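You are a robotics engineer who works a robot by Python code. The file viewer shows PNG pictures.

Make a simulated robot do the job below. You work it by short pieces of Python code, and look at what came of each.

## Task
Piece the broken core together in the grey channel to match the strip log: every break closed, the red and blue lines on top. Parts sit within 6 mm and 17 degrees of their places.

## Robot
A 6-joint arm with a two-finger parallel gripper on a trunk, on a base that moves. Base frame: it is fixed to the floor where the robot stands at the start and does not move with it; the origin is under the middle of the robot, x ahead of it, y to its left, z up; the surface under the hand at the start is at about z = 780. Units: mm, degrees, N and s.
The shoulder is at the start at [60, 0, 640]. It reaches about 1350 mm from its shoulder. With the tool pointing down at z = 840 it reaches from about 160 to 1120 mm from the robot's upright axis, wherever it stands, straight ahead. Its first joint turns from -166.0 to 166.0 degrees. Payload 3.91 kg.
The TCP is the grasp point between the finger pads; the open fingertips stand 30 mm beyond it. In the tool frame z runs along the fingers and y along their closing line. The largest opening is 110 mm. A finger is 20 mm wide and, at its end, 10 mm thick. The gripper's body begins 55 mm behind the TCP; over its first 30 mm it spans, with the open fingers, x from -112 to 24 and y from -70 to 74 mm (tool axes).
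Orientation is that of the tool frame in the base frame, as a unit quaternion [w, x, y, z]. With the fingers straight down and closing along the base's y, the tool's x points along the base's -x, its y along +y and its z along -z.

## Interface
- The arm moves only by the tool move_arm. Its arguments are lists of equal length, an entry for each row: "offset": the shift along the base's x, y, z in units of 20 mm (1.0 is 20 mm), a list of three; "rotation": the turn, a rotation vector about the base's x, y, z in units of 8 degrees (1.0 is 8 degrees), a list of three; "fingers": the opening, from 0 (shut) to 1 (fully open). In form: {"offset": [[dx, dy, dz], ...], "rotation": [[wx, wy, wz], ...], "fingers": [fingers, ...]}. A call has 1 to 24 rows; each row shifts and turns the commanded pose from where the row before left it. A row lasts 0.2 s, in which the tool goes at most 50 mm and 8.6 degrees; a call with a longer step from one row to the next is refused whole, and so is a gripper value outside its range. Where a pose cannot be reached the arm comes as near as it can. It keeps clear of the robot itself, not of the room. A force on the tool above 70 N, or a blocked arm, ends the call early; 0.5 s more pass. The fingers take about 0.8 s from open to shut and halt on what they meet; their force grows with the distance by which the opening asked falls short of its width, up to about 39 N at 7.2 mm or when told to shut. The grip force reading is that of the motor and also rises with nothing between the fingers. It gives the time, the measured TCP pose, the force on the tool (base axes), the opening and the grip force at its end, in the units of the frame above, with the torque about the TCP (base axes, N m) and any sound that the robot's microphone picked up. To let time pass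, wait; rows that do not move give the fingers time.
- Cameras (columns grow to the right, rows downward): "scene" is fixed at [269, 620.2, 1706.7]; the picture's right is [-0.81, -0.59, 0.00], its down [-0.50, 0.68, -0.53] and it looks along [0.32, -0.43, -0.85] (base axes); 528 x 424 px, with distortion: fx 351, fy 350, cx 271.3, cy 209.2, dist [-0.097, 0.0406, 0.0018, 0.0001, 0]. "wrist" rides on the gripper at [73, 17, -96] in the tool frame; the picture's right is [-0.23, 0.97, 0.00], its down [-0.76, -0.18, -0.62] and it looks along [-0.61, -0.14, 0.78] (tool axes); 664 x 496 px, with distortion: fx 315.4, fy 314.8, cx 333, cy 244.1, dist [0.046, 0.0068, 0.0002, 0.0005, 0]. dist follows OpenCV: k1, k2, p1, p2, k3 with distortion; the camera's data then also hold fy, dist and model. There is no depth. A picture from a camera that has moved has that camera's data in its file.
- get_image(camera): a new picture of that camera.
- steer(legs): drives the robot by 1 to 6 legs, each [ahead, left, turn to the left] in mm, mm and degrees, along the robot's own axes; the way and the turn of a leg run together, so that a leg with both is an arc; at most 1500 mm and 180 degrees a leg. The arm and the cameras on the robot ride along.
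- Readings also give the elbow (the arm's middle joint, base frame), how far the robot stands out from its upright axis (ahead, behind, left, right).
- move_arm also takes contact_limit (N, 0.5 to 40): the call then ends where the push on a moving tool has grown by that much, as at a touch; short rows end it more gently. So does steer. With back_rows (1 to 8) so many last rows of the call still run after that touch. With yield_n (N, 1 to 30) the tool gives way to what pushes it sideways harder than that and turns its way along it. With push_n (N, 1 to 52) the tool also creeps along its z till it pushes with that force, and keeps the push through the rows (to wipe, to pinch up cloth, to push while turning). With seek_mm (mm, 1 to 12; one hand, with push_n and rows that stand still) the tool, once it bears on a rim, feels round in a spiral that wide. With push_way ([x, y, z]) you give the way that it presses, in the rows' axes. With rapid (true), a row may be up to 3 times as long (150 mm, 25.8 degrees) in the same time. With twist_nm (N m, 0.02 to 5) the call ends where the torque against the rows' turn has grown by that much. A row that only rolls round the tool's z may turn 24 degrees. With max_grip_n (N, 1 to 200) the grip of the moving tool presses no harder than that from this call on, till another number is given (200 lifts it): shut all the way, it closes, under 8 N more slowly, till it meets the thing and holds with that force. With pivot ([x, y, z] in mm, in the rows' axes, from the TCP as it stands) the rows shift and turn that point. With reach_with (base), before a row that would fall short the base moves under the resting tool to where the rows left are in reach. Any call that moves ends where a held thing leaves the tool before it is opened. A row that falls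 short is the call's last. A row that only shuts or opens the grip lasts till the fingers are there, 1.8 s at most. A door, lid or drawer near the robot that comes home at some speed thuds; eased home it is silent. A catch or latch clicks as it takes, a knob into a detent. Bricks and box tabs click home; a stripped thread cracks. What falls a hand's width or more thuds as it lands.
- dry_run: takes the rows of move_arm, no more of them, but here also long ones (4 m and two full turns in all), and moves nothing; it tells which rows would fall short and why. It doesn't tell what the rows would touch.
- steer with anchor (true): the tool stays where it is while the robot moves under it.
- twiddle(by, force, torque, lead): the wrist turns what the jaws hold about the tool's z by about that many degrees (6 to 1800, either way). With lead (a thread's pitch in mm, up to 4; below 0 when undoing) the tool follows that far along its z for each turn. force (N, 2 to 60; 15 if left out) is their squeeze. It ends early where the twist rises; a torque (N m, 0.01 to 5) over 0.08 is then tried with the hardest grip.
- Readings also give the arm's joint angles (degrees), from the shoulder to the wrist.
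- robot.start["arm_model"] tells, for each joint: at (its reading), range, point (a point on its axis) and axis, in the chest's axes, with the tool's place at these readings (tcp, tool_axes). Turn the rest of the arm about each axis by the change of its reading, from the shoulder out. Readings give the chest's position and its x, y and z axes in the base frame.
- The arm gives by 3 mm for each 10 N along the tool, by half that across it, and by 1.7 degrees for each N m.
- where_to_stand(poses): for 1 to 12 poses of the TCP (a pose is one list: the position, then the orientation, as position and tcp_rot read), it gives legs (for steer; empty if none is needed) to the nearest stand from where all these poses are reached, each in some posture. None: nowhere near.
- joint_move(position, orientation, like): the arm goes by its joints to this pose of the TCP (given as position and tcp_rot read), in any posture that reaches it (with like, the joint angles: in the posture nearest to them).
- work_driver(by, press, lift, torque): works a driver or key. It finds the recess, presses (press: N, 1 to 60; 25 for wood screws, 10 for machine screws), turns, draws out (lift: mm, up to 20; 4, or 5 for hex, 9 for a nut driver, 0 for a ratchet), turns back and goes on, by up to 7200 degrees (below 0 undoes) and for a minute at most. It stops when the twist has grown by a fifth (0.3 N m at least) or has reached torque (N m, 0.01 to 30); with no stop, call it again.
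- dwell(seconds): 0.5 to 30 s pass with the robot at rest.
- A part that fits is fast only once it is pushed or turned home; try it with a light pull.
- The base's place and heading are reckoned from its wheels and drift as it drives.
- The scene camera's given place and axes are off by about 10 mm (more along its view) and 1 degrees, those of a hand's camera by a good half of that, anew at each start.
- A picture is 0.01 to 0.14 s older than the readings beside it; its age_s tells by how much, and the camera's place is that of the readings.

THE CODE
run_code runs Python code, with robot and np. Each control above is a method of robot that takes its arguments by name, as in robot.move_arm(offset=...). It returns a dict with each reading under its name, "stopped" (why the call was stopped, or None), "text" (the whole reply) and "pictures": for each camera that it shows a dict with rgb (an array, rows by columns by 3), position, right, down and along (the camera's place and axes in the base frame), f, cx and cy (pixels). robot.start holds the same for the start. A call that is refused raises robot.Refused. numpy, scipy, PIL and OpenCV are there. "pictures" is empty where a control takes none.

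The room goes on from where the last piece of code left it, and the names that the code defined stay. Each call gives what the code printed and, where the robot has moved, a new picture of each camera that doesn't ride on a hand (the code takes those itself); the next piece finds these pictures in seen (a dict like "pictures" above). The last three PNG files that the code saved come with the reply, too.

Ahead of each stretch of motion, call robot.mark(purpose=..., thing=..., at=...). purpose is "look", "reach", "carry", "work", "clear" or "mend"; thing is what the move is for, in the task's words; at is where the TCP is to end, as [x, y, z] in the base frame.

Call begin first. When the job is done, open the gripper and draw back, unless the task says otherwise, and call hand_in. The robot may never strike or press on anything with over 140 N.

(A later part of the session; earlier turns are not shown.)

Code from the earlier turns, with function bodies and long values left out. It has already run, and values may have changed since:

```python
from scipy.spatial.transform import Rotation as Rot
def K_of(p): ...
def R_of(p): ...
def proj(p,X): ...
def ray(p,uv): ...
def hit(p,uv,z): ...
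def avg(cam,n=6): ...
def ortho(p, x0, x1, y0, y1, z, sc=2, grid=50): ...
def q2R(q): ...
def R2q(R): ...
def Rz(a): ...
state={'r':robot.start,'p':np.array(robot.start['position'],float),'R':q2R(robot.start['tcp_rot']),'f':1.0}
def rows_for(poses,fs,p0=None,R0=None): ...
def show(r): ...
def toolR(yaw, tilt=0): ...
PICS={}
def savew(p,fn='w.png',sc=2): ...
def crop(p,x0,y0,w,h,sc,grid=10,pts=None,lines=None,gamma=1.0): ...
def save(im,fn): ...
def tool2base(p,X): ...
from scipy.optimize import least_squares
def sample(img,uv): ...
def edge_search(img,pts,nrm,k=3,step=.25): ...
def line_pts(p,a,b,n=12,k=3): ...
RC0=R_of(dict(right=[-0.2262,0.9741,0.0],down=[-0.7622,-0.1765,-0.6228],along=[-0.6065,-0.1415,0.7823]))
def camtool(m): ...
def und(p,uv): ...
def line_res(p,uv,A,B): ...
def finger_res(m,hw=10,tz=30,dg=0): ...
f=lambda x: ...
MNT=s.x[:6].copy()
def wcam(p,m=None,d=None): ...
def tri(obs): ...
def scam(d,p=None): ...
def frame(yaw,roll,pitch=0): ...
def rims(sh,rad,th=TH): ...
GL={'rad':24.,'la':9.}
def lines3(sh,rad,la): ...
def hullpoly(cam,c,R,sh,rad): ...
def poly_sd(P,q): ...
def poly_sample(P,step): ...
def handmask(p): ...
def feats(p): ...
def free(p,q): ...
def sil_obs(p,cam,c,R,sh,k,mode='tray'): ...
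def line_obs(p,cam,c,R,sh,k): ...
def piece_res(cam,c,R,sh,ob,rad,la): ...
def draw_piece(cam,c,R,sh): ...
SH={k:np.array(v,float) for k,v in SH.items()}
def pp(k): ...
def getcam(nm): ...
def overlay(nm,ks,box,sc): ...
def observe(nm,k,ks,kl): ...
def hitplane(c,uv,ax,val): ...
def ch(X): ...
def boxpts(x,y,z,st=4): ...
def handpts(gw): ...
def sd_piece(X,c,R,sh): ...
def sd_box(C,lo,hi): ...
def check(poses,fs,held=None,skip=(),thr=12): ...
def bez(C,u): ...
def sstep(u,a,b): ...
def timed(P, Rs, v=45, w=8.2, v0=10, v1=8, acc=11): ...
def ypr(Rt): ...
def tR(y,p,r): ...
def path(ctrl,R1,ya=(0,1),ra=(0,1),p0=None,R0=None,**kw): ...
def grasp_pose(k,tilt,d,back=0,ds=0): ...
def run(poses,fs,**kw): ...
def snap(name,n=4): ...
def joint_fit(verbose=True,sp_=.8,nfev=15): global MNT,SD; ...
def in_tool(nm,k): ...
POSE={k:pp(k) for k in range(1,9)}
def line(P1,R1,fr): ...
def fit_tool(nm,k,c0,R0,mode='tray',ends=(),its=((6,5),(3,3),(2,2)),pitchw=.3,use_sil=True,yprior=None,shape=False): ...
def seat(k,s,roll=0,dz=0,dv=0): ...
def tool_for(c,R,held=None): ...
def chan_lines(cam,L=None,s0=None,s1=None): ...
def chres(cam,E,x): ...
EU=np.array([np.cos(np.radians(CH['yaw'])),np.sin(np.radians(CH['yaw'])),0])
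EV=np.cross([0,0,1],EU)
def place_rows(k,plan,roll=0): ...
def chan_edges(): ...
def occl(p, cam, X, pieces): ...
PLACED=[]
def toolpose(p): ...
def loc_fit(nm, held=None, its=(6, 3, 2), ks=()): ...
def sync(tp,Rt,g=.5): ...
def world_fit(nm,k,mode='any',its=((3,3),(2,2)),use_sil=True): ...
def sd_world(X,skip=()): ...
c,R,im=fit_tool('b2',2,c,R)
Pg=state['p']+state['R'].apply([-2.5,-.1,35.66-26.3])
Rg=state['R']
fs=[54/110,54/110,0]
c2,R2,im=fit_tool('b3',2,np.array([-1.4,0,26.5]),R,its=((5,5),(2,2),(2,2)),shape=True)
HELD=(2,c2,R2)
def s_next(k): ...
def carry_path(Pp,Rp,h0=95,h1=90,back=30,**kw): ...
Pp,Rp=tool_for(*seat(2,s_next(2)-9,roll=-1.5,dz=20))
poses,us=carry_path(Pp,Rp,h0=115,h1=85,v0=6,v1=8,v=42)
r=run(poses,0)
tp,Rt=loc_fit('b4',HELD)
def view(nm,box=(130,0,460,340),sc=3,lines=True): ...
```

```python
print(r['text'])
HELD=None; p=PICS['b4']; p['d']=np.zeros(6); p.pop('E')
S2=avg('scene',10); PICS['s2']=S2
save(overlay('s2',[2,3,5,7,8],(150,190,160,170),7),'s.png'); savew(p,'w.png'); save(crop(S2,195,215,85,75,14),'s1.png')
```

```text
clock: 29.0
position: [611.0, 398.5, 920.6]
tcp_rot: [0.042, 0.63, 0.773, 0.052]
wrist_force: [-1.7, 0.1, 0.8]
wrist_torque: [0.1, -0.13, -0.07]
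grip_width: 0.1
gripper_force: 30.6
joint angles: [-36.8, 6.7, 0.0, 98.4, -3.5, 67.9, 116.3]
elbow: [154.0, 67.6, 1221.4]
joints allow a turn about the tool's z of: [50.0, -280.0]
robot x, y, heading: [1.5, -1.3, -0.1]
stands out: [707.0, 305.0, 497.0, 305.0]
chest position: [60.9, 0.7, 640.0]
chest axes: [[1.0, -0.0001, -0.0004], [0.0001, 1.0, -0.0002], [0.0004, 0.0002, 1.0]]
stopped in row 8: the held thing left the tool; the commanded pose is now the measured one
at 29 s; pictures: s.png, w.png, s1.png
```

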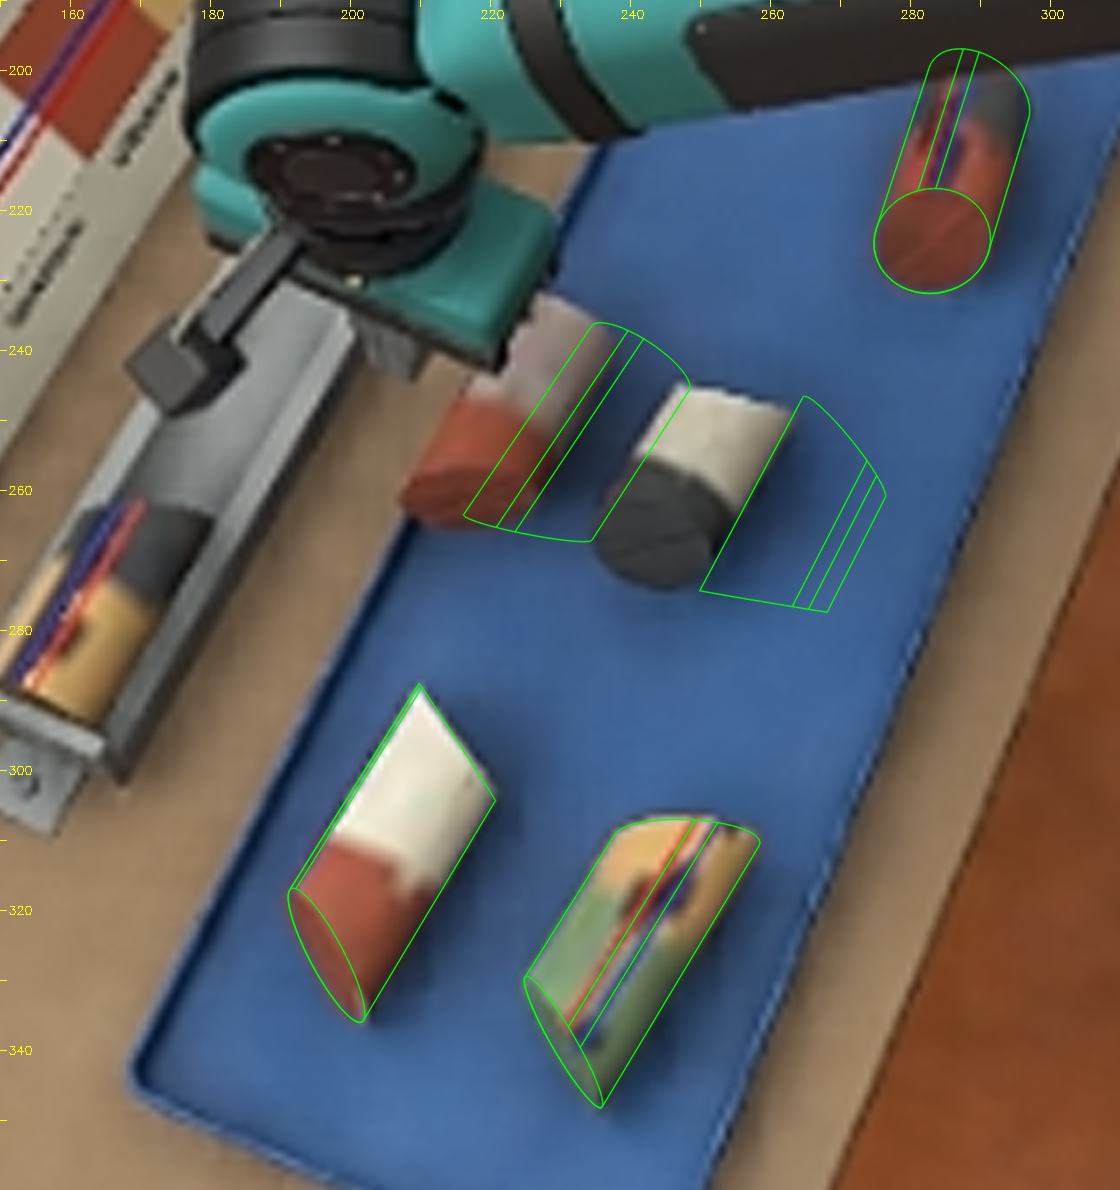

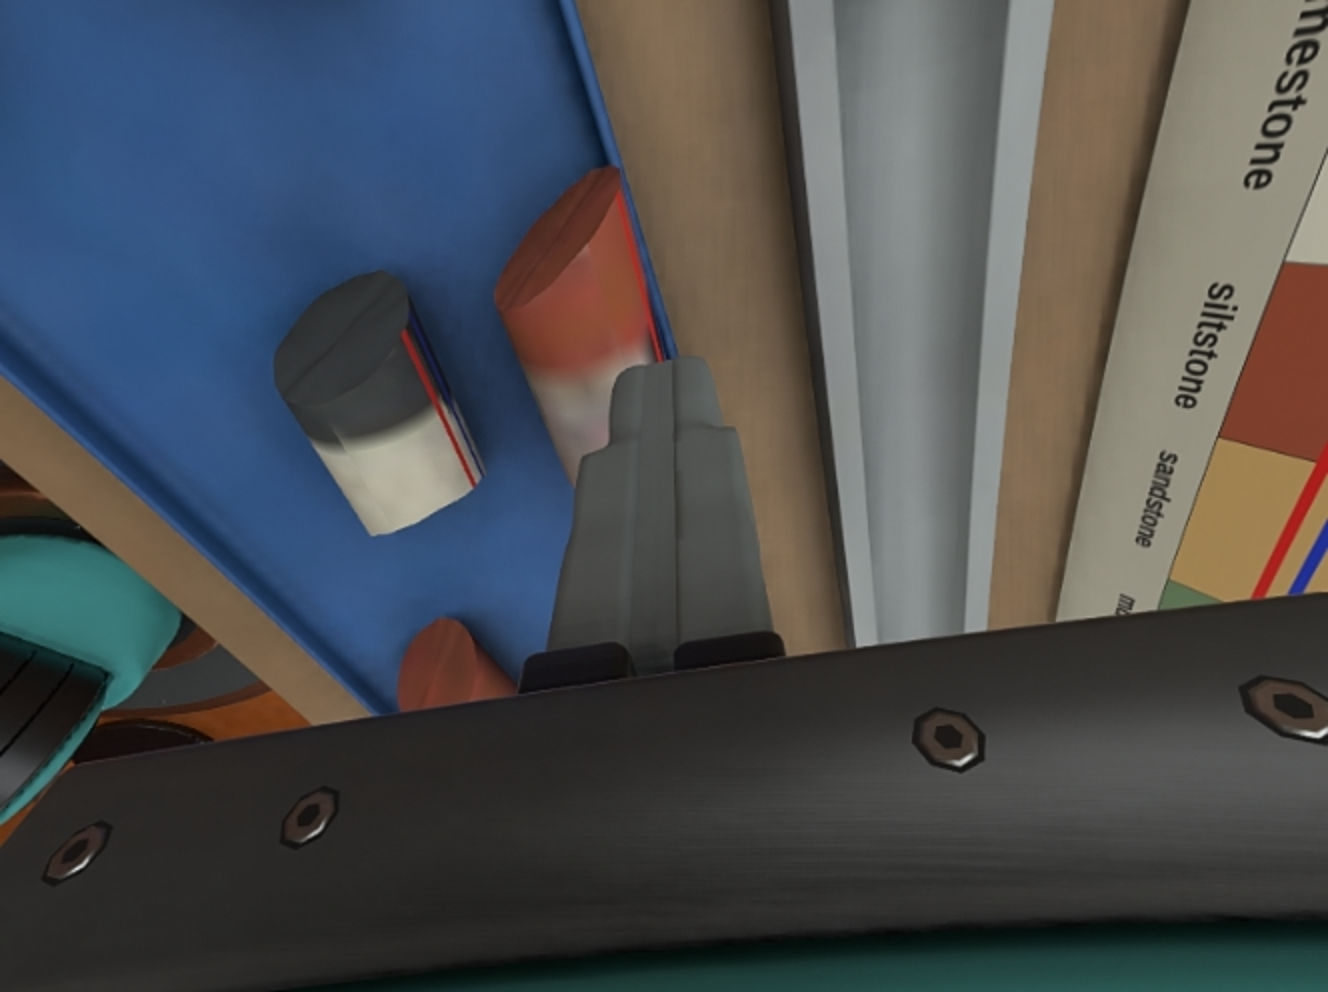

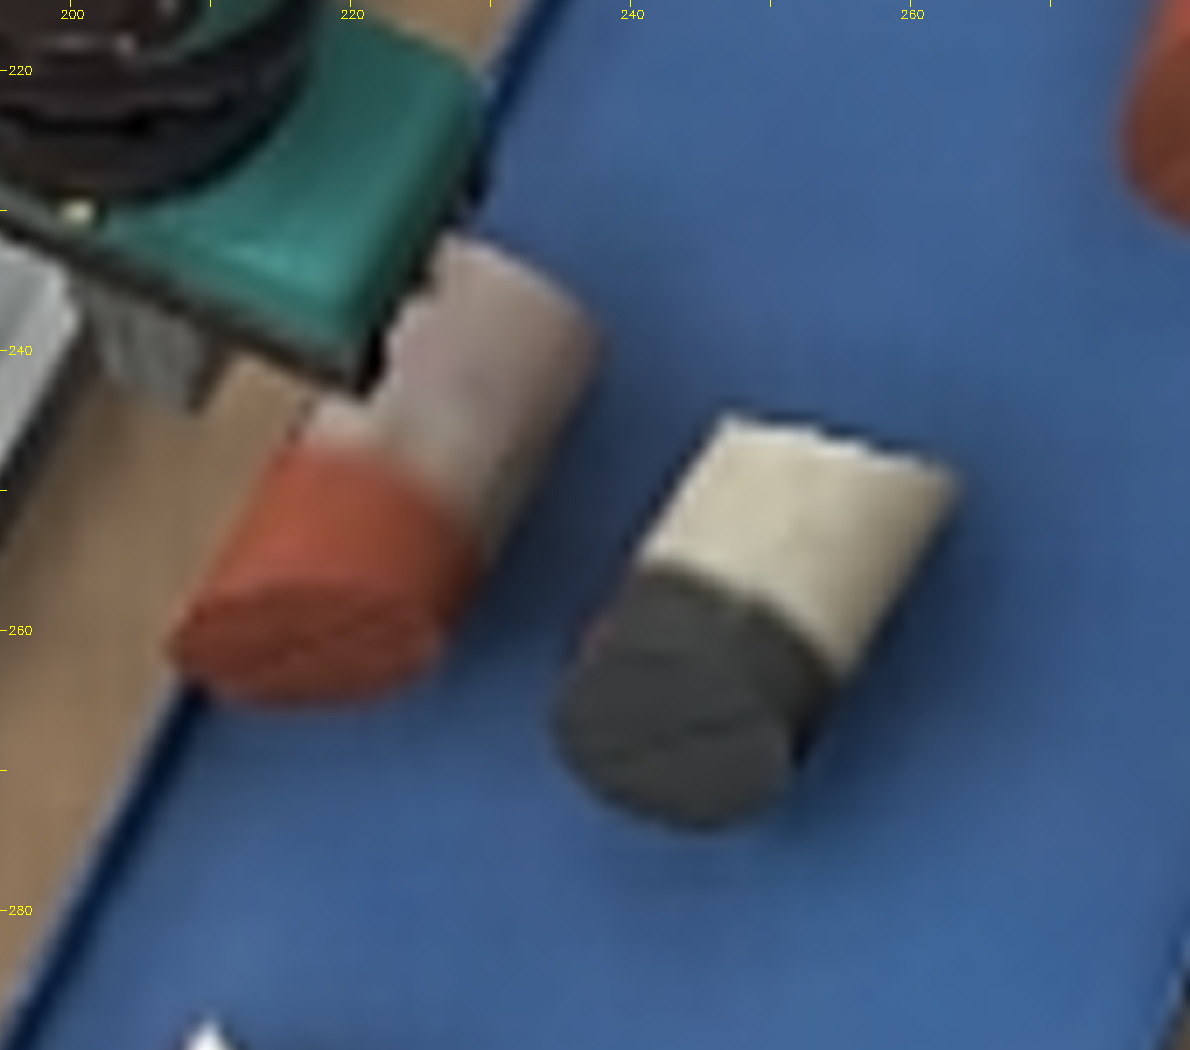

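```python
FING=np.vstack([boxpts((-10,10),(0,10),(2,30),3.3),boxpts((-10,10),(0,14),(-45,2),4.5),boxpts((-13,13),(-2,19),(-55,-43),5)])
def tray_fit(k,views,x0,ends={},its=((8,0),(5,4),(3,3),(2,2)),shape=False,excl={}):
    x=np.r_[x0,np.zeros(5),np.zeros(3*len(views))].astype(float)
    def cams(x):
        out={}
        for i,n in enumerate(views):
            c=dict(getcam(n)); c['position']=c['position']+x[9+3*i:12+3*i]; out[n]=c
        return out
    for ks,kl in its:
        c,R=np.r_[x[:2],GL['z']],frame(x[2],x[3]); sh=SH[k]+x[4:9]; ob={}; C=cams(x)
        for n in views:
            f_=.6 if n[0]=='s' else 1; q=sil_obs(PICS[n],C[n],c,R,sh,ks*f_)
            if n in excl: q=q[~excl[n](q)]
            ob[n]=dict(sil=q,lines=line_obs(PICS[n],C[n],c,R,sh,max(1.5,kl*f_)) if kl else [[],[]],ends=ends.get(n,[]))
        def f(x):
            C=cams(x); return np.r_[np.concatenate([piece_res(C[n],np.r_[x[:2],GL['z']],frame(x[2],x[3]),SH[k]+x[4:9],ob[n],GL['rad'],GL['la']) for n in views]),x[4:9]/np.array([.5,.015,.015,.015,.015])*(1 if shape else 100),x[9:]/.5]
        x=least_squares(f,x,loss='soft_l1',x_scale='jac').x
    print(k,np.round(x[:4],2),'dshape',np.round(x[4:9],3),'dcam',np.round(x[9:],1),'s,v',np.round(ch(np.r_[x[:2],0])[0,:2],1))
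    POSE[k]=(np.r_[x[:2],GL['z']],frame(x[2],x[3]))
    if shape: SH[k]=SH[k]+x[4:9]
    return x
def ov(nm,ks,box,sc):
    cam=getcam(nm); L=[]
    for k in ks: L+=draw_piece(cam,*POSE[k],SH[k])
    return crop(PICS[nm],*box,sc,lines=L,gamma=.8)
cs=getcam('s2'); print(hit(cs,[(247,259),(222.5,248.5)],807))
x2=tray_fit(2,['s2','b4'],[534,364,98,70],ends={'b4':[(0,0,(201.5,165)),(0,1,(237,243)),(1,0,(205,153))]},shape=True)
x8=tray_fit(8,['s2','b4'],[615,378,100,75],ends={'b4':[(0,0,(309,95))]},excl={'s2':lambda q:(q[:,0]<226)&(q[:,1]<260),'b4':lambda q:q[:,0]>308})
save(ov('b4',[2,8,7],(120,60,240,300),4),'w.png'); save(ov('s2',[2,8],(195,215,85,75),12),'s.png')
```

```text
[[538.43360983 365.03367365 807.        ]
 [613.59104605 380.34829181 807.        ]]
2 [531.48 354.43  98.    74.14] dshape [-0.555  0.008  0.046  0.007 -0.02 ] dcam [-4.8 -2.3 -0.   4.8  2.3 -1.5] s,v [461.8 192.5]
8 [604.38 373.86 100.87  76.17] dshape [-0. -0. -0.  0. -0.] dcam [-4.9 -3.1 -0.   4.9  3.1 -0.3] s,v [464.4 117.1]
at 29 s; pictures: w.png, s.png
```

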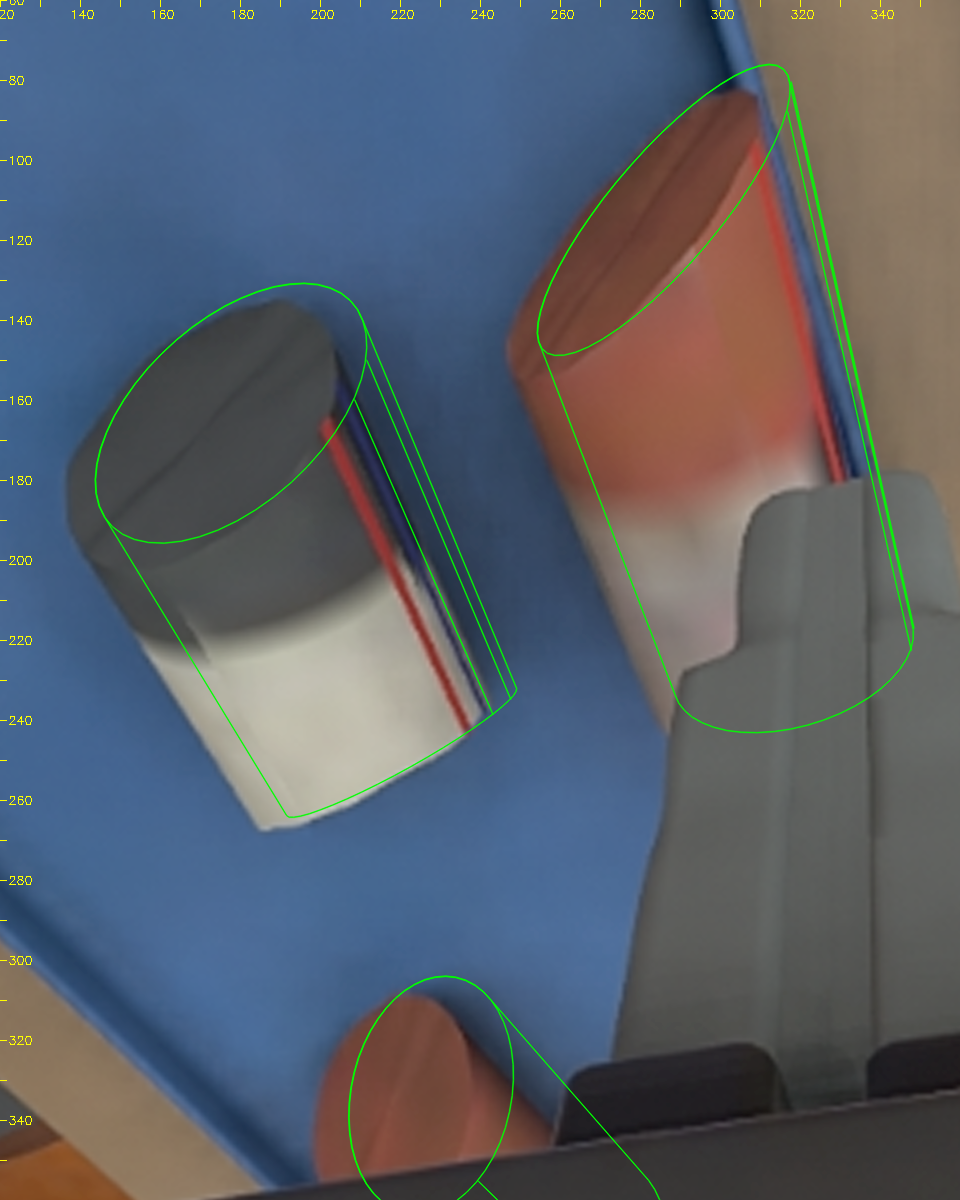

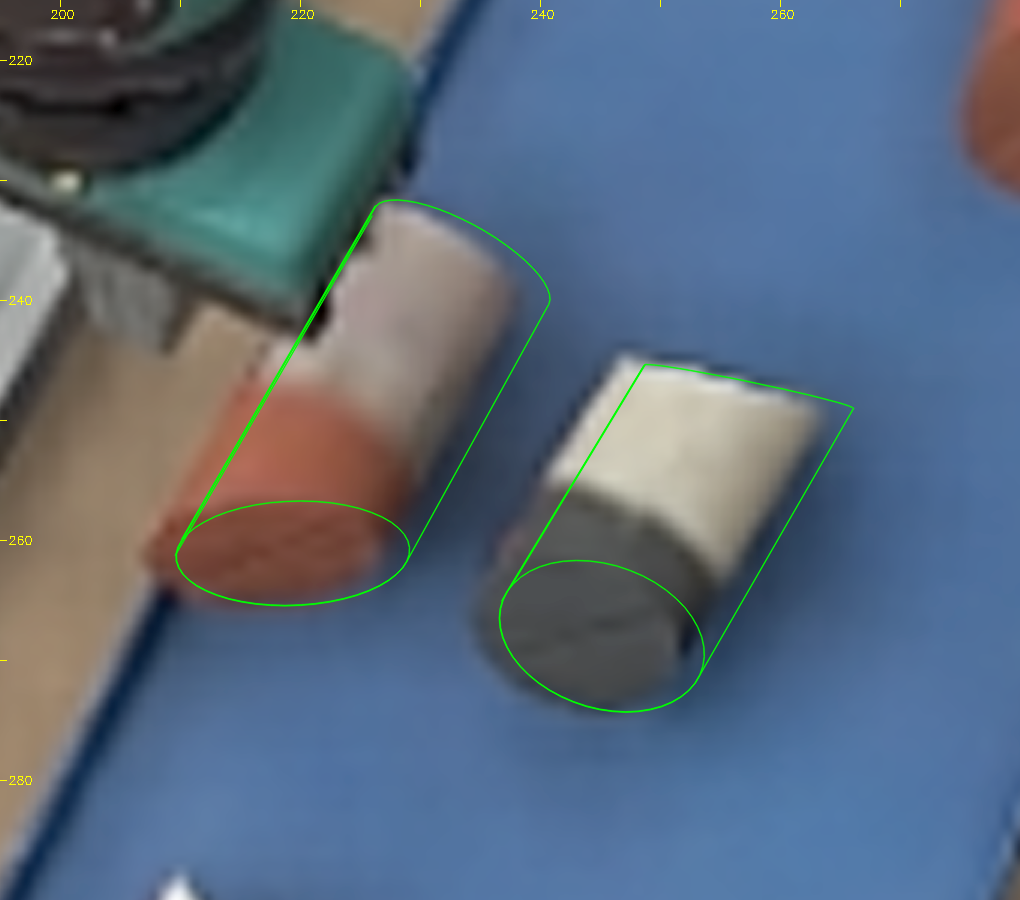

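```python
p=snap('b5'); print(p['age_s'],PICS['b4']['age_s'],np.abs(p['rgb'].astype(float)-PICS['b4']['rgb']).mean(), p['position'],PICS['b4']['position'])
p['tpe']=p['tpc'].copy(); p['tR']=Rot.from_matrix(R_of(p).T@RC0)
print(np.round(ypr(p['tR']),2),np.round(ypr(state['R']),2))
save(ov('b5',[2,8,7],(120,60,240,300),4),'w.png')
```

```text
b5 read-cmd [0. 0. 0.] cam-cmd [ 0.7 -0.5  1.7]
0.102 0.102 0.4631489668350823 [ 600.9  470.3 1019.8] [ 600.9  470.3 1019.8]
[101.59   0.03  -7.78] [101.64  -0.03  -7.67]
at 29 s; pictures: w.png
```

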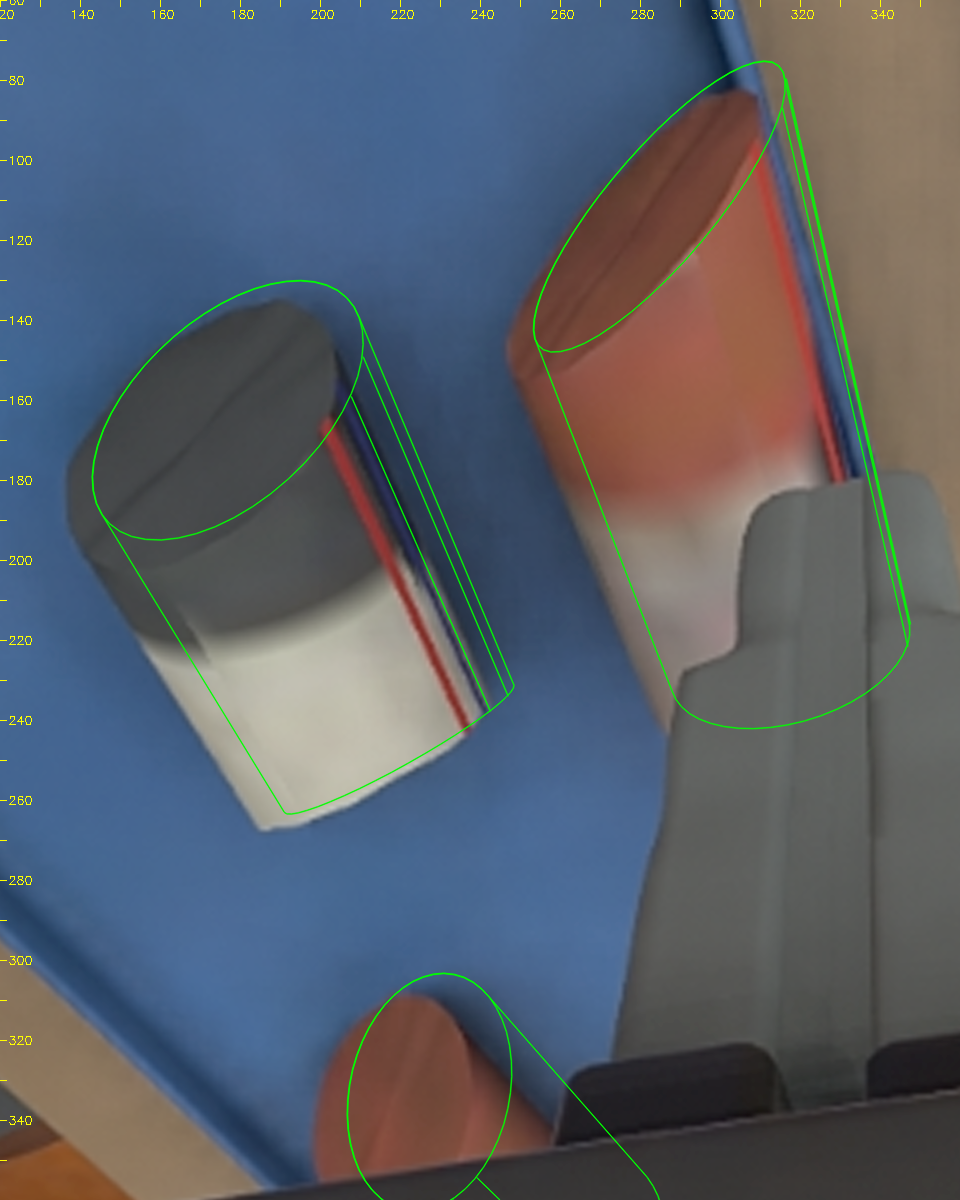

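```python
POSE[2]=(np.r_[536.3,356.7,GL['z']],frame(98,75)); POSE[8]=(np.r_[609.3,377,GL['z']],frame(100.9,75))
state['f']=0
Pg,Rg=grasp_pose(2,19,6.5,back=45)
poses,us=path([Pg-Rg.apply([0,0,35]),Pg],Rg,v0=10)
fs=list(56/110*np.clip(us*1.6,0,1))
check(poses,fs,thr=20)
state['from']=(Pg,Rg,.5); check([grasp_pose(2,19,6.5,back=b) for b in(30,20,10,0)],55/110); del state['from']
robot.mark(purpose='mend',thing='second core piece (shale/limestone), fallen back on the tray',at=grasp_pose(2,19,6.5)[0].round(1).tolist())
r=run(poses,fs); p=snap('b6')
save(ov('b6',[2,8,7],(130,0,460,340),3),'w.png')
```

```text
clear {('fing', 'p8'): (12.1, 5)} rows 6
clear {('fing', 'p8'): (5.7, 3), ('fing', 'p2'): (3.7, 3), ('fing', 'floor'): (5.2, 3)} rows 4
 err [ 3.6  2.  -2.6] [-0.09 -0.16 -0.25]
t 30.7 pos [562.0, 361.8, 869.0] F [0.0, 0.2, 0.1] T [-0.03, 0.02, 0.01] w 56.2 0.0 stop None j [-33.2, 9.8, 0.0, 100.9, 7.9, 86.4, 113.7]
b6 read-cmd [ 3.6  2.  -2.6] cam-cmd [ 1.8  1.6 -1.1]
at 31 s; pictures: scene, w.png
```

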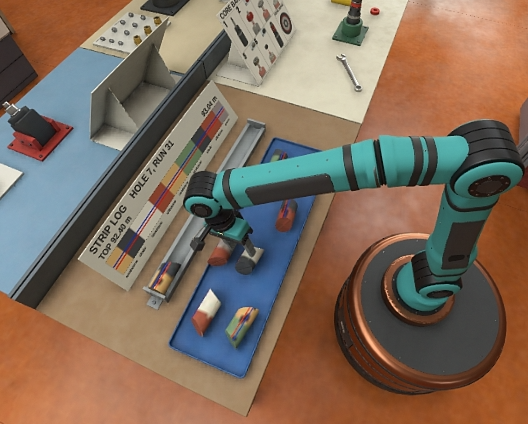

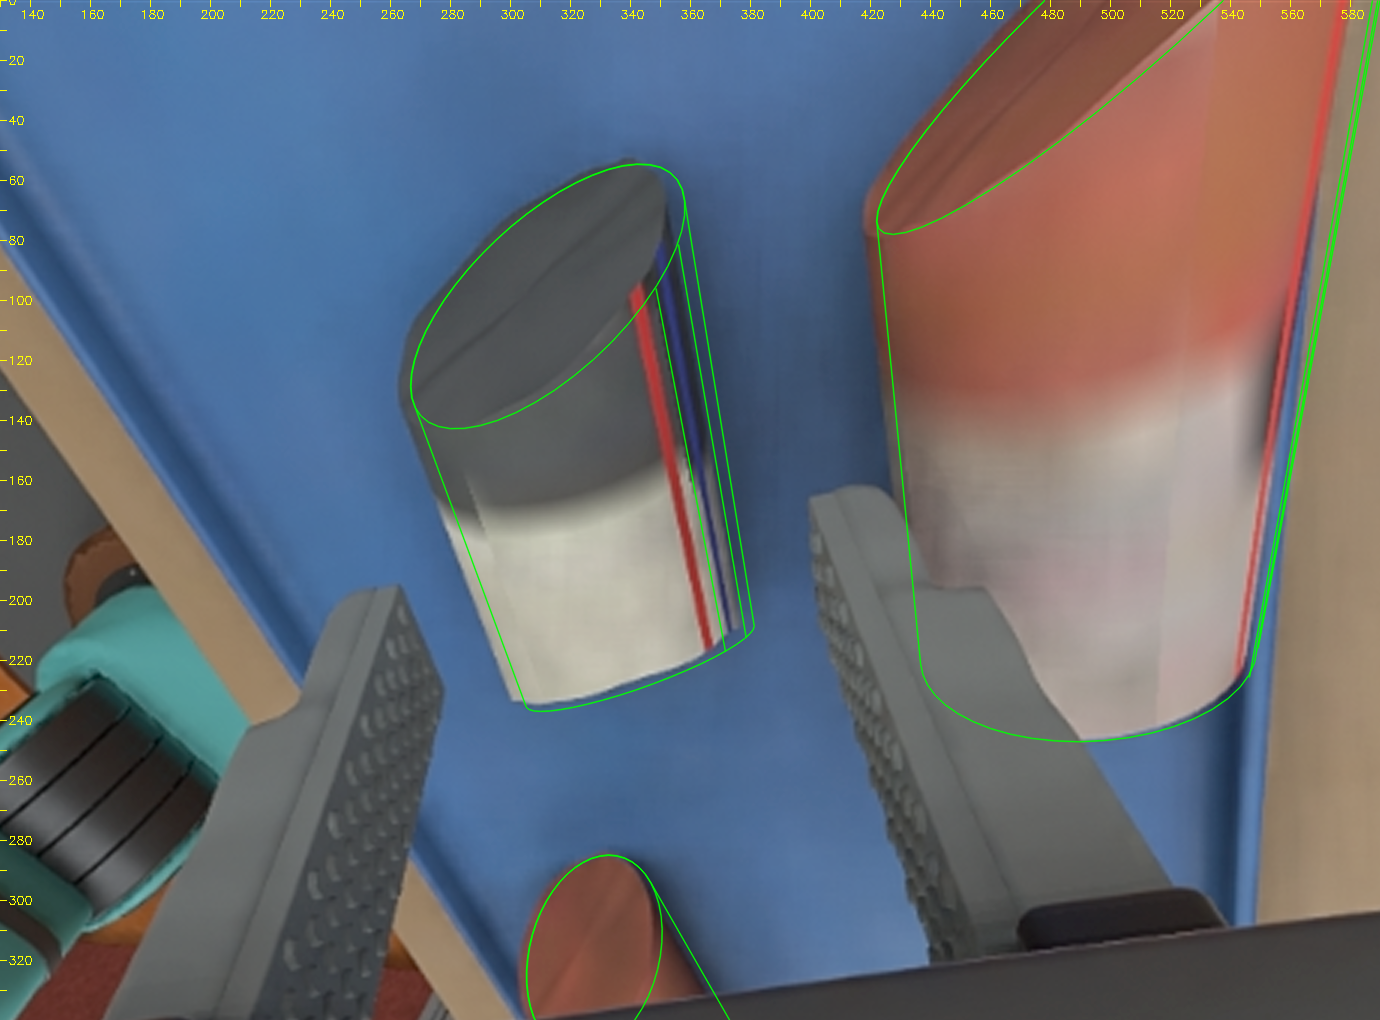

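```python
x2=tray_fit(2,['b6'],[534,357,98,75],ends={'b6':[(0,0,(341,95.5)),(0,1,(366,216.5))]},its=((7,5),(3,3),(2,2)),shape=True)
x8=tray_fit(8,['b6'],[607,377,100.9,75],its=((5,5),(3,3),(2,2)),excl={'b6':lambda q:(q[:,0]>535)&(q[:,1]<230)})
save(ov('b6',[2,8,7],(130,0,460,340),3),'w.png')
print(SH[2],SH[1],SH[3])
tp,Rt=toolpose(PICS['b6']); sync(tp+x2[9:12],Rt,.8)
for t in (19,17):
    state['from']=grasp_pose(2,t,6.5,back=45)+(.5,); check([grasp_pose(2,t,6.5,back=b) for b in(30,20,10,0)],56/110); del state['from']
```

```text
2 [533.46 356.96  97.93  74.06] dshape [-0.125 -0.     0.009  0.003 -0.013] dcam [-0.  -0.   0.2] s,v [463.8 190. ]
8 [607.74 377.51 101.2   74.88] dshape [ 0.  0. -0. -0. -0.] dcam [ 0.  -0.  -0.6] s,v [467.2 113. ]
[34.91701999 -0.43806812  0.10319867  0.28642208  0.35940188] [39.58855028 -0.00064953  0.0003911  -0.48024458  0.01648211] [44.93130001  0.2738815   0.41407272 -0.07060673  0.56616141]
 sync [ 2.7  1.8 -1.6] [-0.09 -0.16 -0.25]
clear {('fing', 'p8'): (6.4, 3), ('fing', 'p2'): (4.2, 3), ('fing', 'floor'): (5.1, 3)} rows 4
clear {('fing', 'p8'): (7.2, 3), ('fing', 'p2'): (4.2, 3), ('fing', 'floor'): (6.3, 3)} rows 4
at 31 s; pictures: w.png
```

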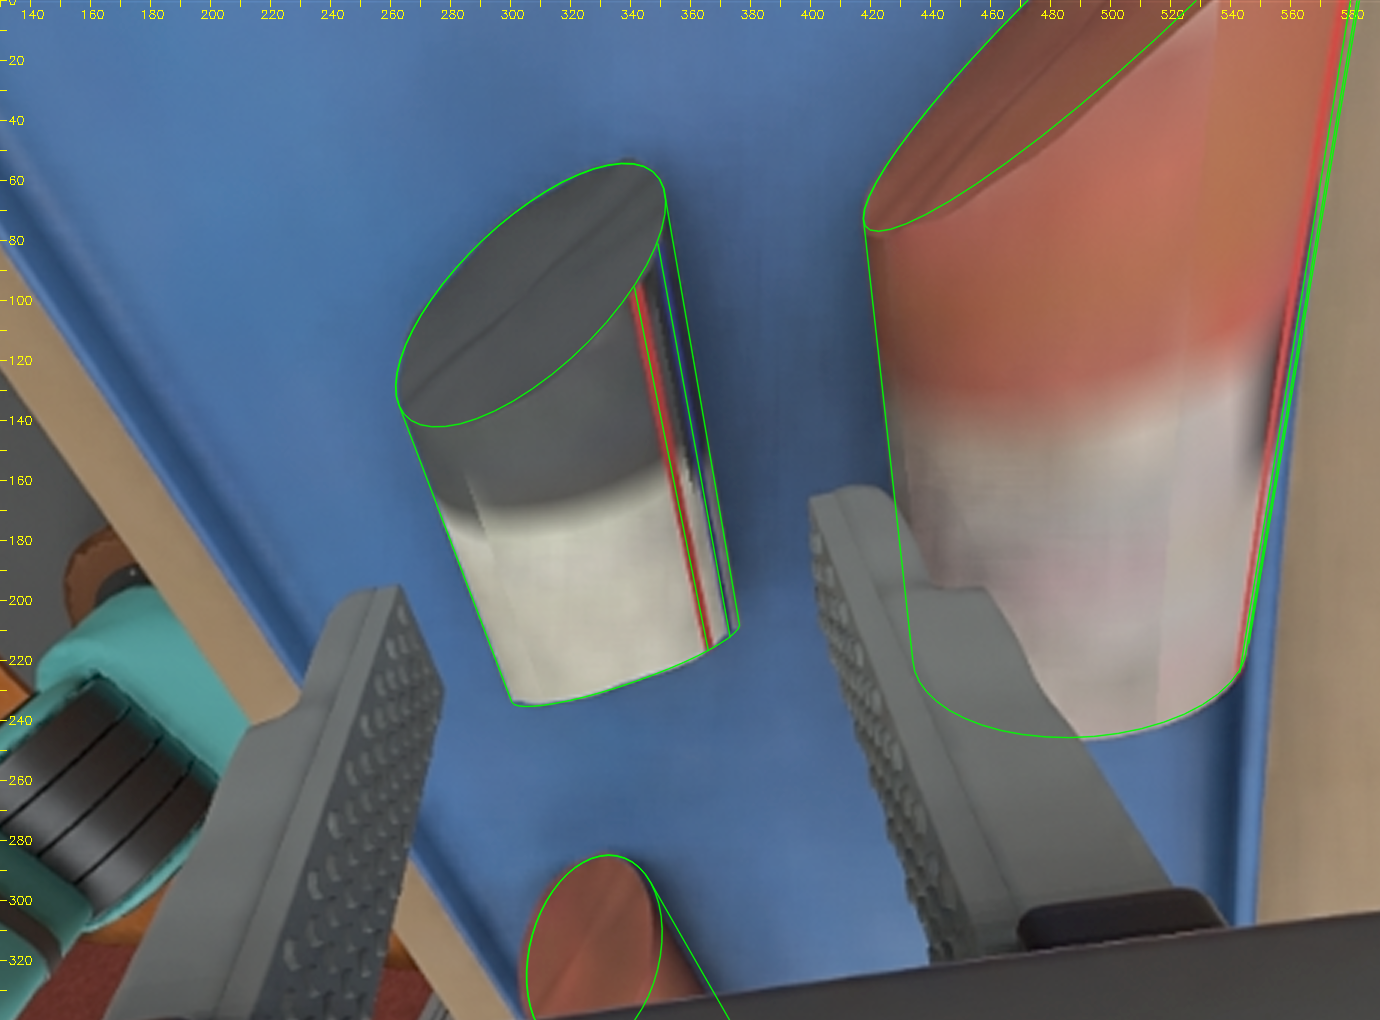

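```python
Pg,Rg=grasp_pose(2,20,7)
poses=line(Pg,Rg,[.25,.55,.8,.95,1]); fs=[56/110]*5
check(poses,fs)
r=run(poses,fs); p=snap('b7')
def rel_fit(nm,k,**kw):
    p=PICS[nm]; tp,Rt=toolpose(p); c,R=POSE[k]
    c,R,im=fit_tool(nm,k,Rt.inv().apply(c-tp),Rt.inv()*R,**kw)
    # hand pose implied by the piece
    tp2=POSE[k][0]-Rt.apply(c); print(' hand by piece - by reading',np.round(tp2-tp,1))
    return c,R,tp2,Rt,im
c,R,tp,Rt,im=rel_fit('b7',2); save(im,'w.png')
```

```text
clear {('fing', 'p8'): (5.4, 2), ('fing', 'p2'): (3.3, 2), ('fing', 'floor'): (4.0, 4)} rows 5
 err [ 1.3 -0.3 -3.1] [-0.26  0.07 -0.06]
t 32.2 pos [542.6, 357.7, 825.4] F [0.2, -0.8, 1.5] T [-0.02, -0.01, -0.02] w 55.8 0.1 stop None j [-33.7, 9.9, 0.0, 105.7, 8.5, 82.7, 113.5]
b7 read-cmd [ 1.3 -0.3 -3.1] cam-cmd [ 1.  -1.3 -2.8]
in tool [ 0.55 -1.52 20.89] ypr [ 0.34 -0.25 53.88] n 135 [14, 14] med 0.15
 hand by piece - by reading [-0.4  0.5  0.4]
at 32 s; pictures: scene, w.png
```

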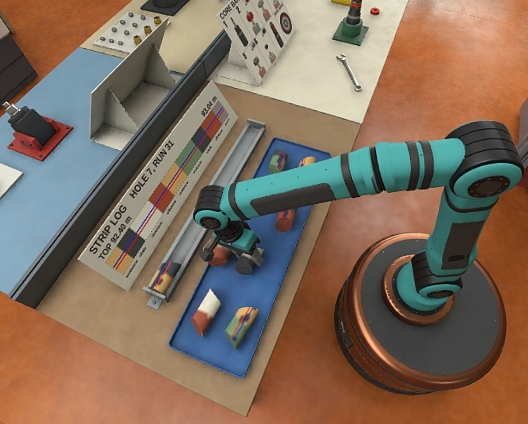

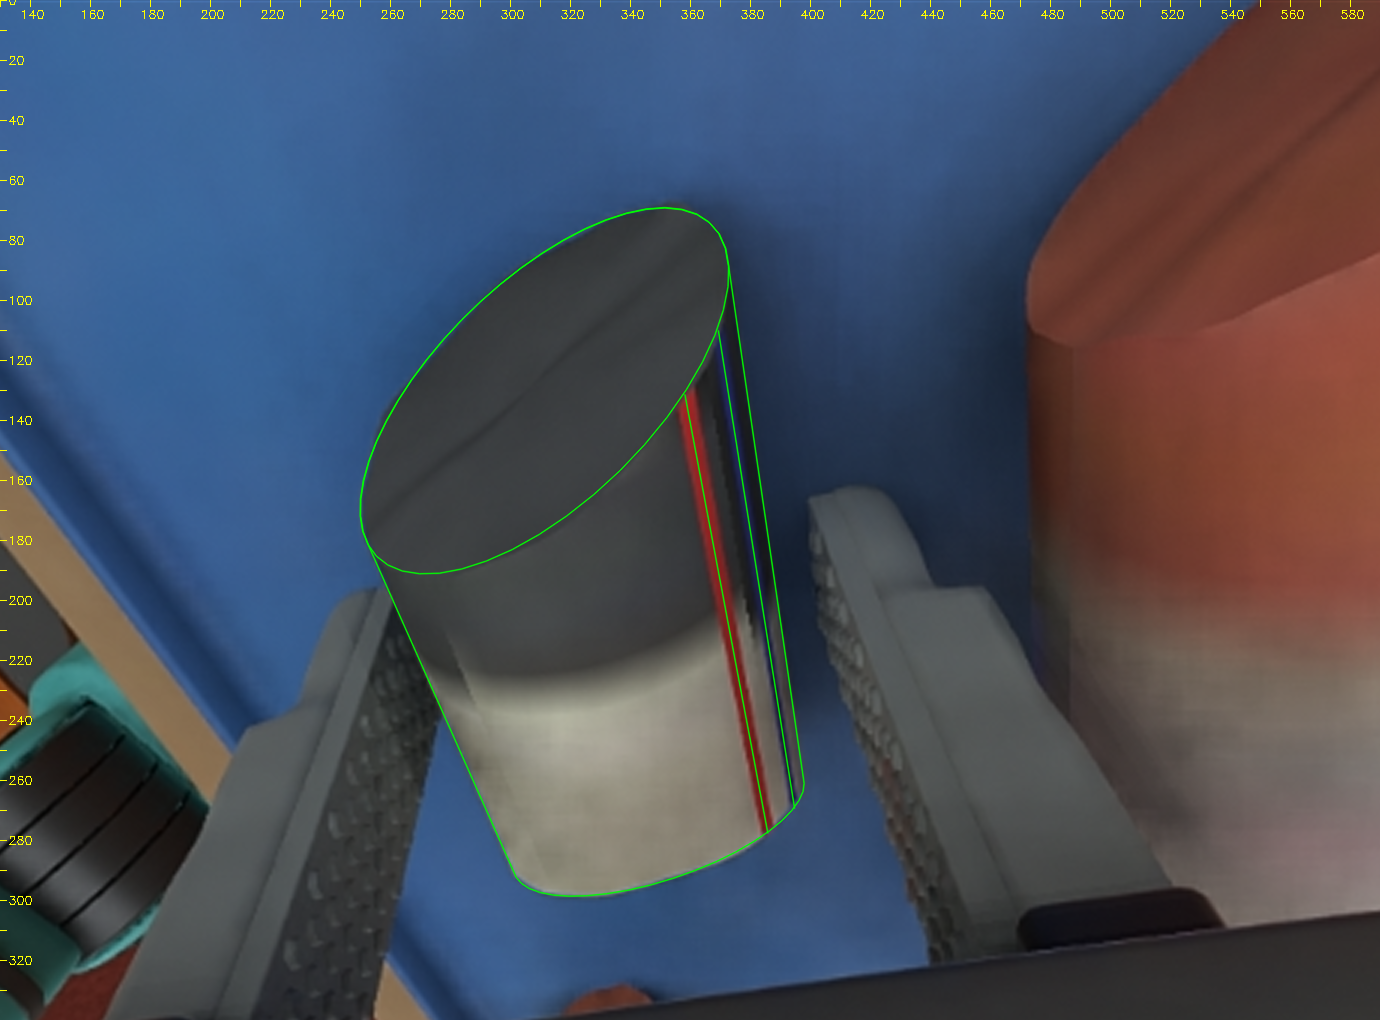

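```python
print(tp-state['p'])
Pg=state['p']+state['R'].apply([0,-1.0,-.6])
r=run([(Pg,state['R'])]*2,[56/110,0]); p=snap('b8')
c2,R2,tp,Rt,im=rel_fit('b8',2); save(im,'w.png')
```

```text
[ 0.80025218 -0.36436954 -2.5182757 ]
 err [ 3.   0.7 -3.3] [-0.26  0.07 -0.06]
t 33.3 pos [543.5, 358.6, 826.1] F [0.1, 0.1, -0.8] T [0.02, -0.02, 0.01] w 47.0 38.8 stop None j [-33.7, 9.9, 0.0, 105.8, 8.5, 82.7, 113.5]
b8 read-cmd [ 3.   0.7 -3.3] cam-cmd [ 0.8 -1.1 -2.9]
in tool [ 0.41 -0.08 20.6 ] ypr [ 0.31 -0.26 53.61] n 105 [14, 7] med 0.22
 hand by piece - by reading [-1.8 -0.1 -0.1]
at 33 s; pictures: scene, w.png
```

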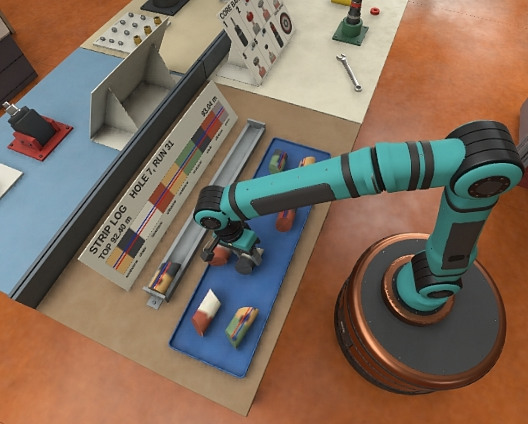

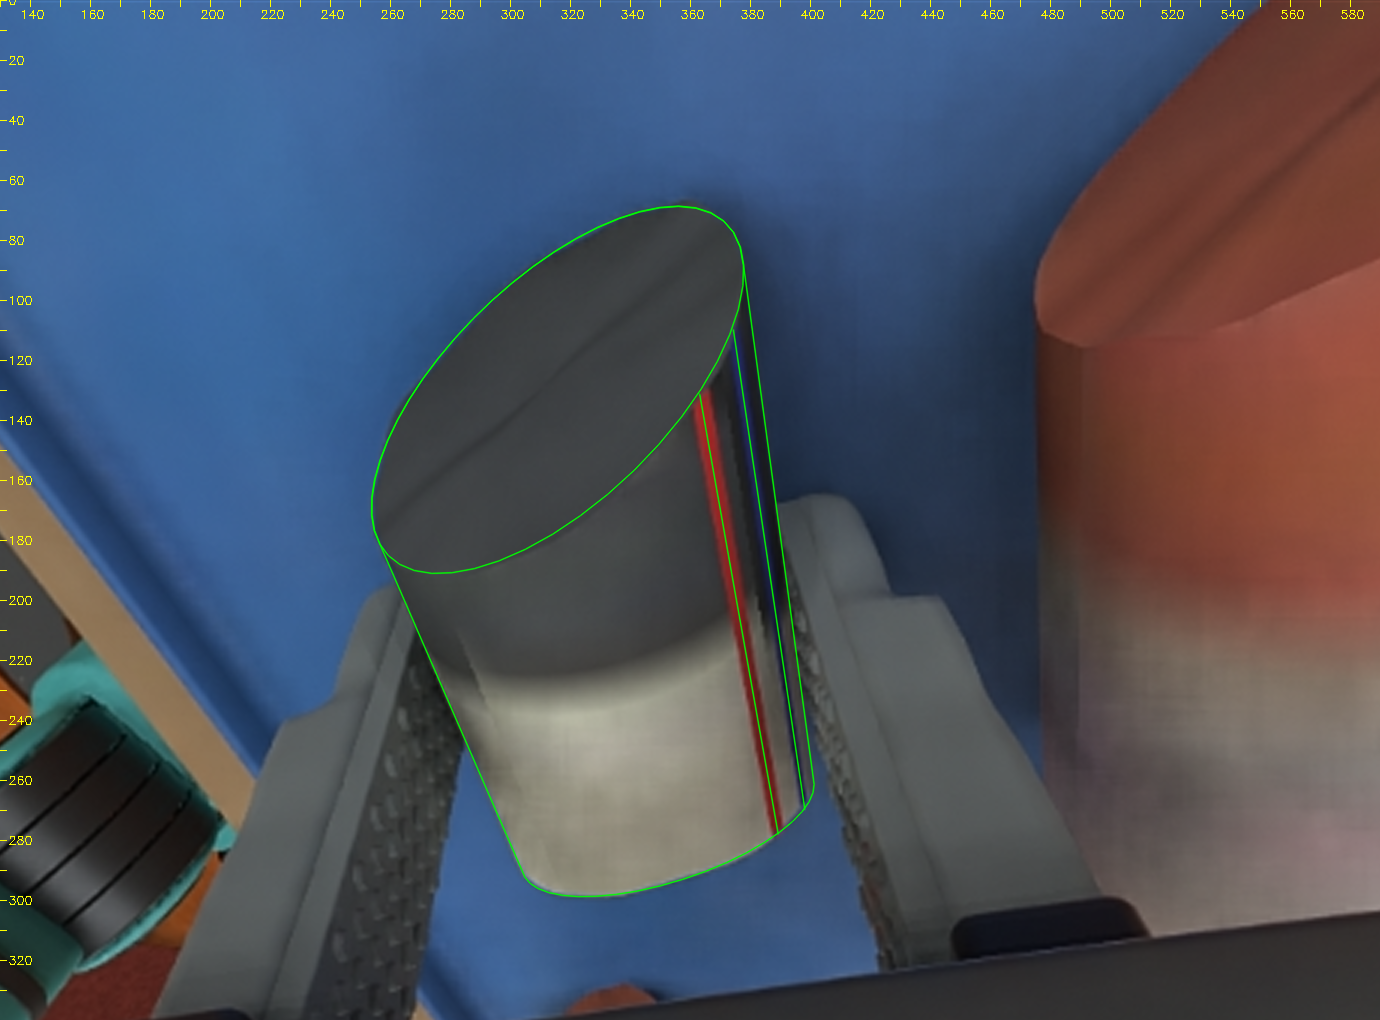

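```python
HELD=(2,c2,R2); sync(tp,Rt,.8)
def roll_rows(k,roll1,shift,lift=4,dz=-.5,n=7,yaw1=None):
    c0=state['p']+state['R'].apply(HELD[1]); y0,p0,r0=(state['R']*HELD[2]).as_euler('ZYX',degrees=True)
    y1=y0 if yaw1 is None else yaw1
    w=np.r_[.6,np.ones(n-2),.6]; u=np.cumsum(w)/w.sum(); out=[]
    for a in u:
        c=c0+np.array(shift)*a; c[2]=c0[2]+(GL['z']+dz-c0[2])*a+lift*np.sin(np.pi*a)**.7 if a<.999 else GL['z']+dz
        out.append(tool_for(c,frame(y0+(y1-y0)*a,r0+(roll1-r0)*a,p0*(1-a))))
    return out
poses=roll_rows(2,30,EV*30,n=7)
check(poses,0,held=HELD)
r=run(poses+poses[-1:],0); p=snap('b9'); tp,Rt=toolpose(p)
print(tp+Rt.apply(HELD[1]),(Rt*HELD[2]).as_euler('ZYX',degrees=True))
c,R,im=fit_tool('b9',2,c2,R2,its=((3,3),(2,2))); save(im,'w.png')
```

```text
sync [ 0.1 -0.3 -3.2] [-0.26  0.07 -0.06]
clear {('fing', 'floor'): (1.1, 6), ('held', 'floor'): (-0.7, 6)} rows 7
 err [1.2 0.2 0.8] [-0.11  0.14  0.04]
t 35.2 pos [497.4, 349.0, 826.1] F [0.0, 0.6, -3.0] T [0.01, 0.01, -0.02] w 47.0 38.9 stop None j [-43.6, -5.8, 0.0, 124.1, -19.9, 44.1, 138.0]
b9 read-cmd [1.2 0.2 0.8] cam-cmd [ 0.3 -0.6  1.4]
[504.9371744  350.03022059 807.42975204] [98.12458271  0.08545998 30.15818192]
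in tool [ 0.28 -0.14 20.71] ypr [ 0.29 -0.08 53.74] n 105 [14, 7] med 0.22
at 35 s; pictures: scene, w.png
```

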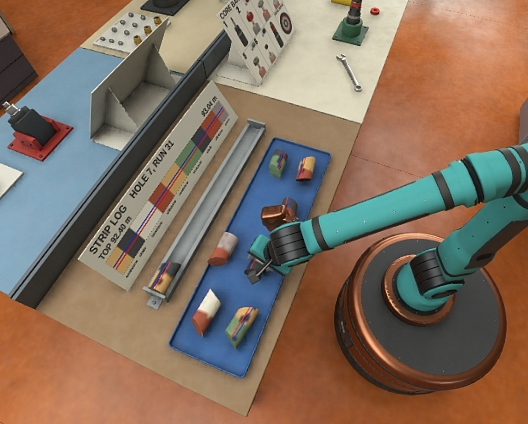

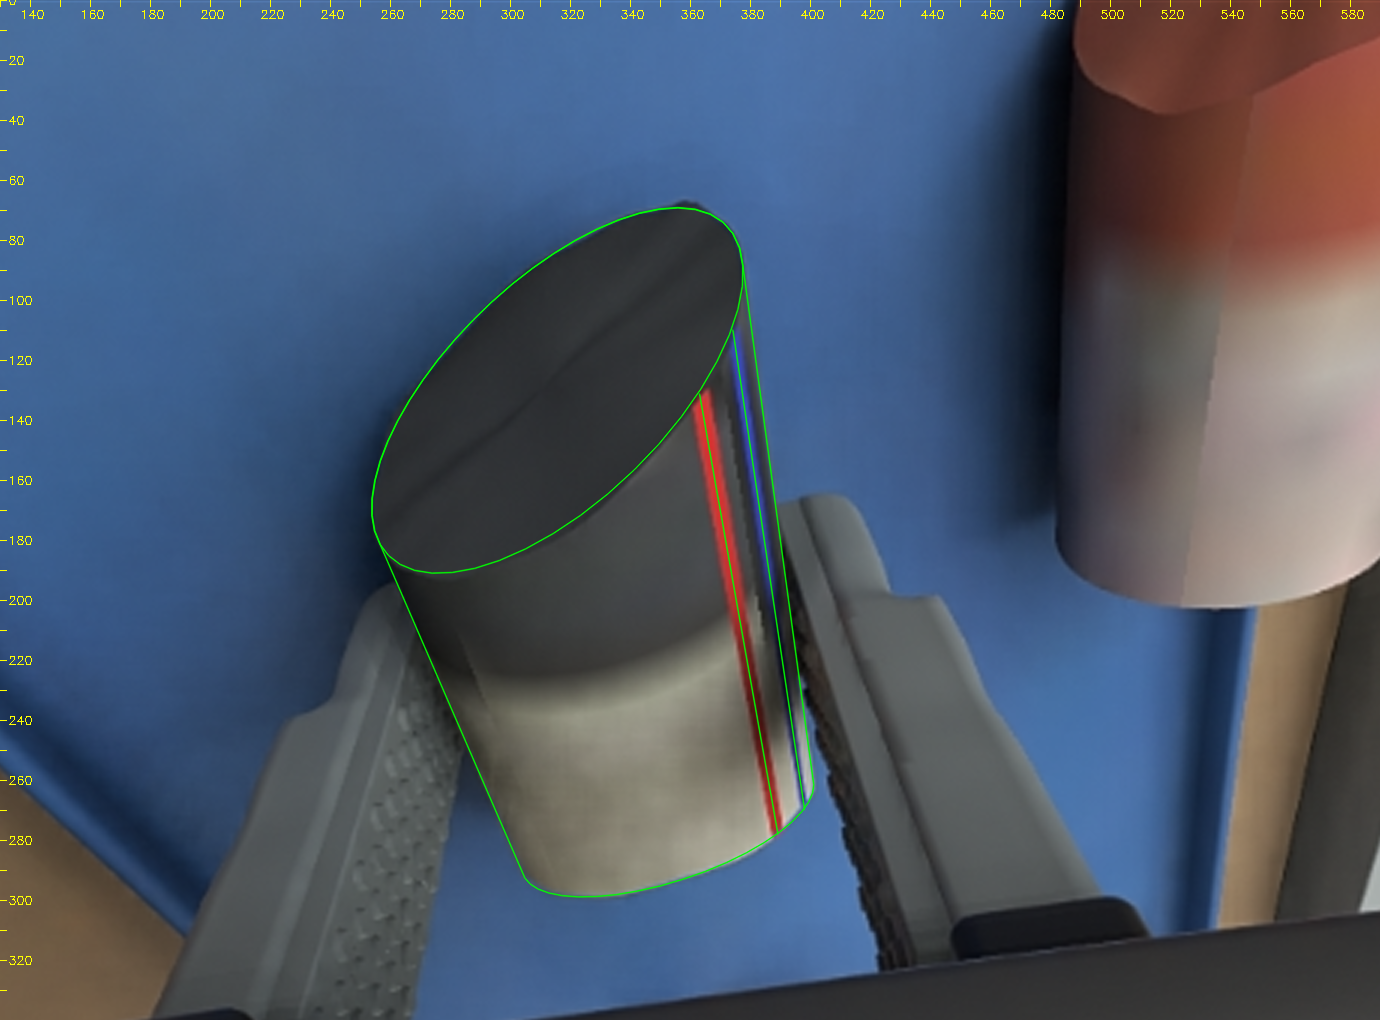

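```python
sync(tp,Rt,.6)
def ratchet(k,tilt1,d1,gw=56,n=7,back=2.5):
    c,R=POSE[k]; y=R.as_euler('ZYX',degrees=True)[0]; t0=ypr(state['R'])[2]; d0=30-np.linalg.norm(state['p']-c)
    w=np.r_[.6,np.ones(n-2),.6]; u=np.cumsum(w)/w.sum()
    out=[(state['p'],state['R'])]+[grasp_pose(k,t0+(tilt1-t0)*a,d0+(d1-d0)*min(1,a*3)-back*np.sin(np.pi*a)) for a in u]
    return out,[gw/110]*len(out)
cc=tp+Rt.apply(HELD[1]); POSE[2]=(np.r_[cc[:2],GL['z']],frame(98.1,30)); HELD=None; state['f']=47/110
poses,fs=ratchet(2,27,6,n=7); check(poses,fs)
r=run(poses,fs); p=snap('b10')
c,R,tp,Rt,im=rel_fit('b10',2); save(im,'w.png')
```

```text
sync [ 0.8 -0.2  1.1] [-0.11  0.14  0.04]
clear {('fing', 'floor'): (-0.0, 0), ('fing', 'p2'): (1.1, 0)} rows 8
 err [ 1.  -1.  -0.3] [ 0.33 -0.17 -0.17]
t 37.7 pos [516.7, 350.6, 827.9] F [-0.1, -0.9, 0.3] T [-0.02, 0.02, 0.01] w 55.8 0.0 stop None j [-33.6, 9.6, 0.0, 106.8, 11.4, 87.8, 112.6]
b10 read-cmd [ 1.  -1.  -0.3] cam-cmd [0.5 0.2 0.5]
in tool [-0.   -1.44 25.8 ] ypr [-0.22  0.25  3.46] n 129 [14, 14] med 0.14
 hand by piece - by reading [1.3 0.5 0.9]
at 38 s; pictures: scene, w.png
```

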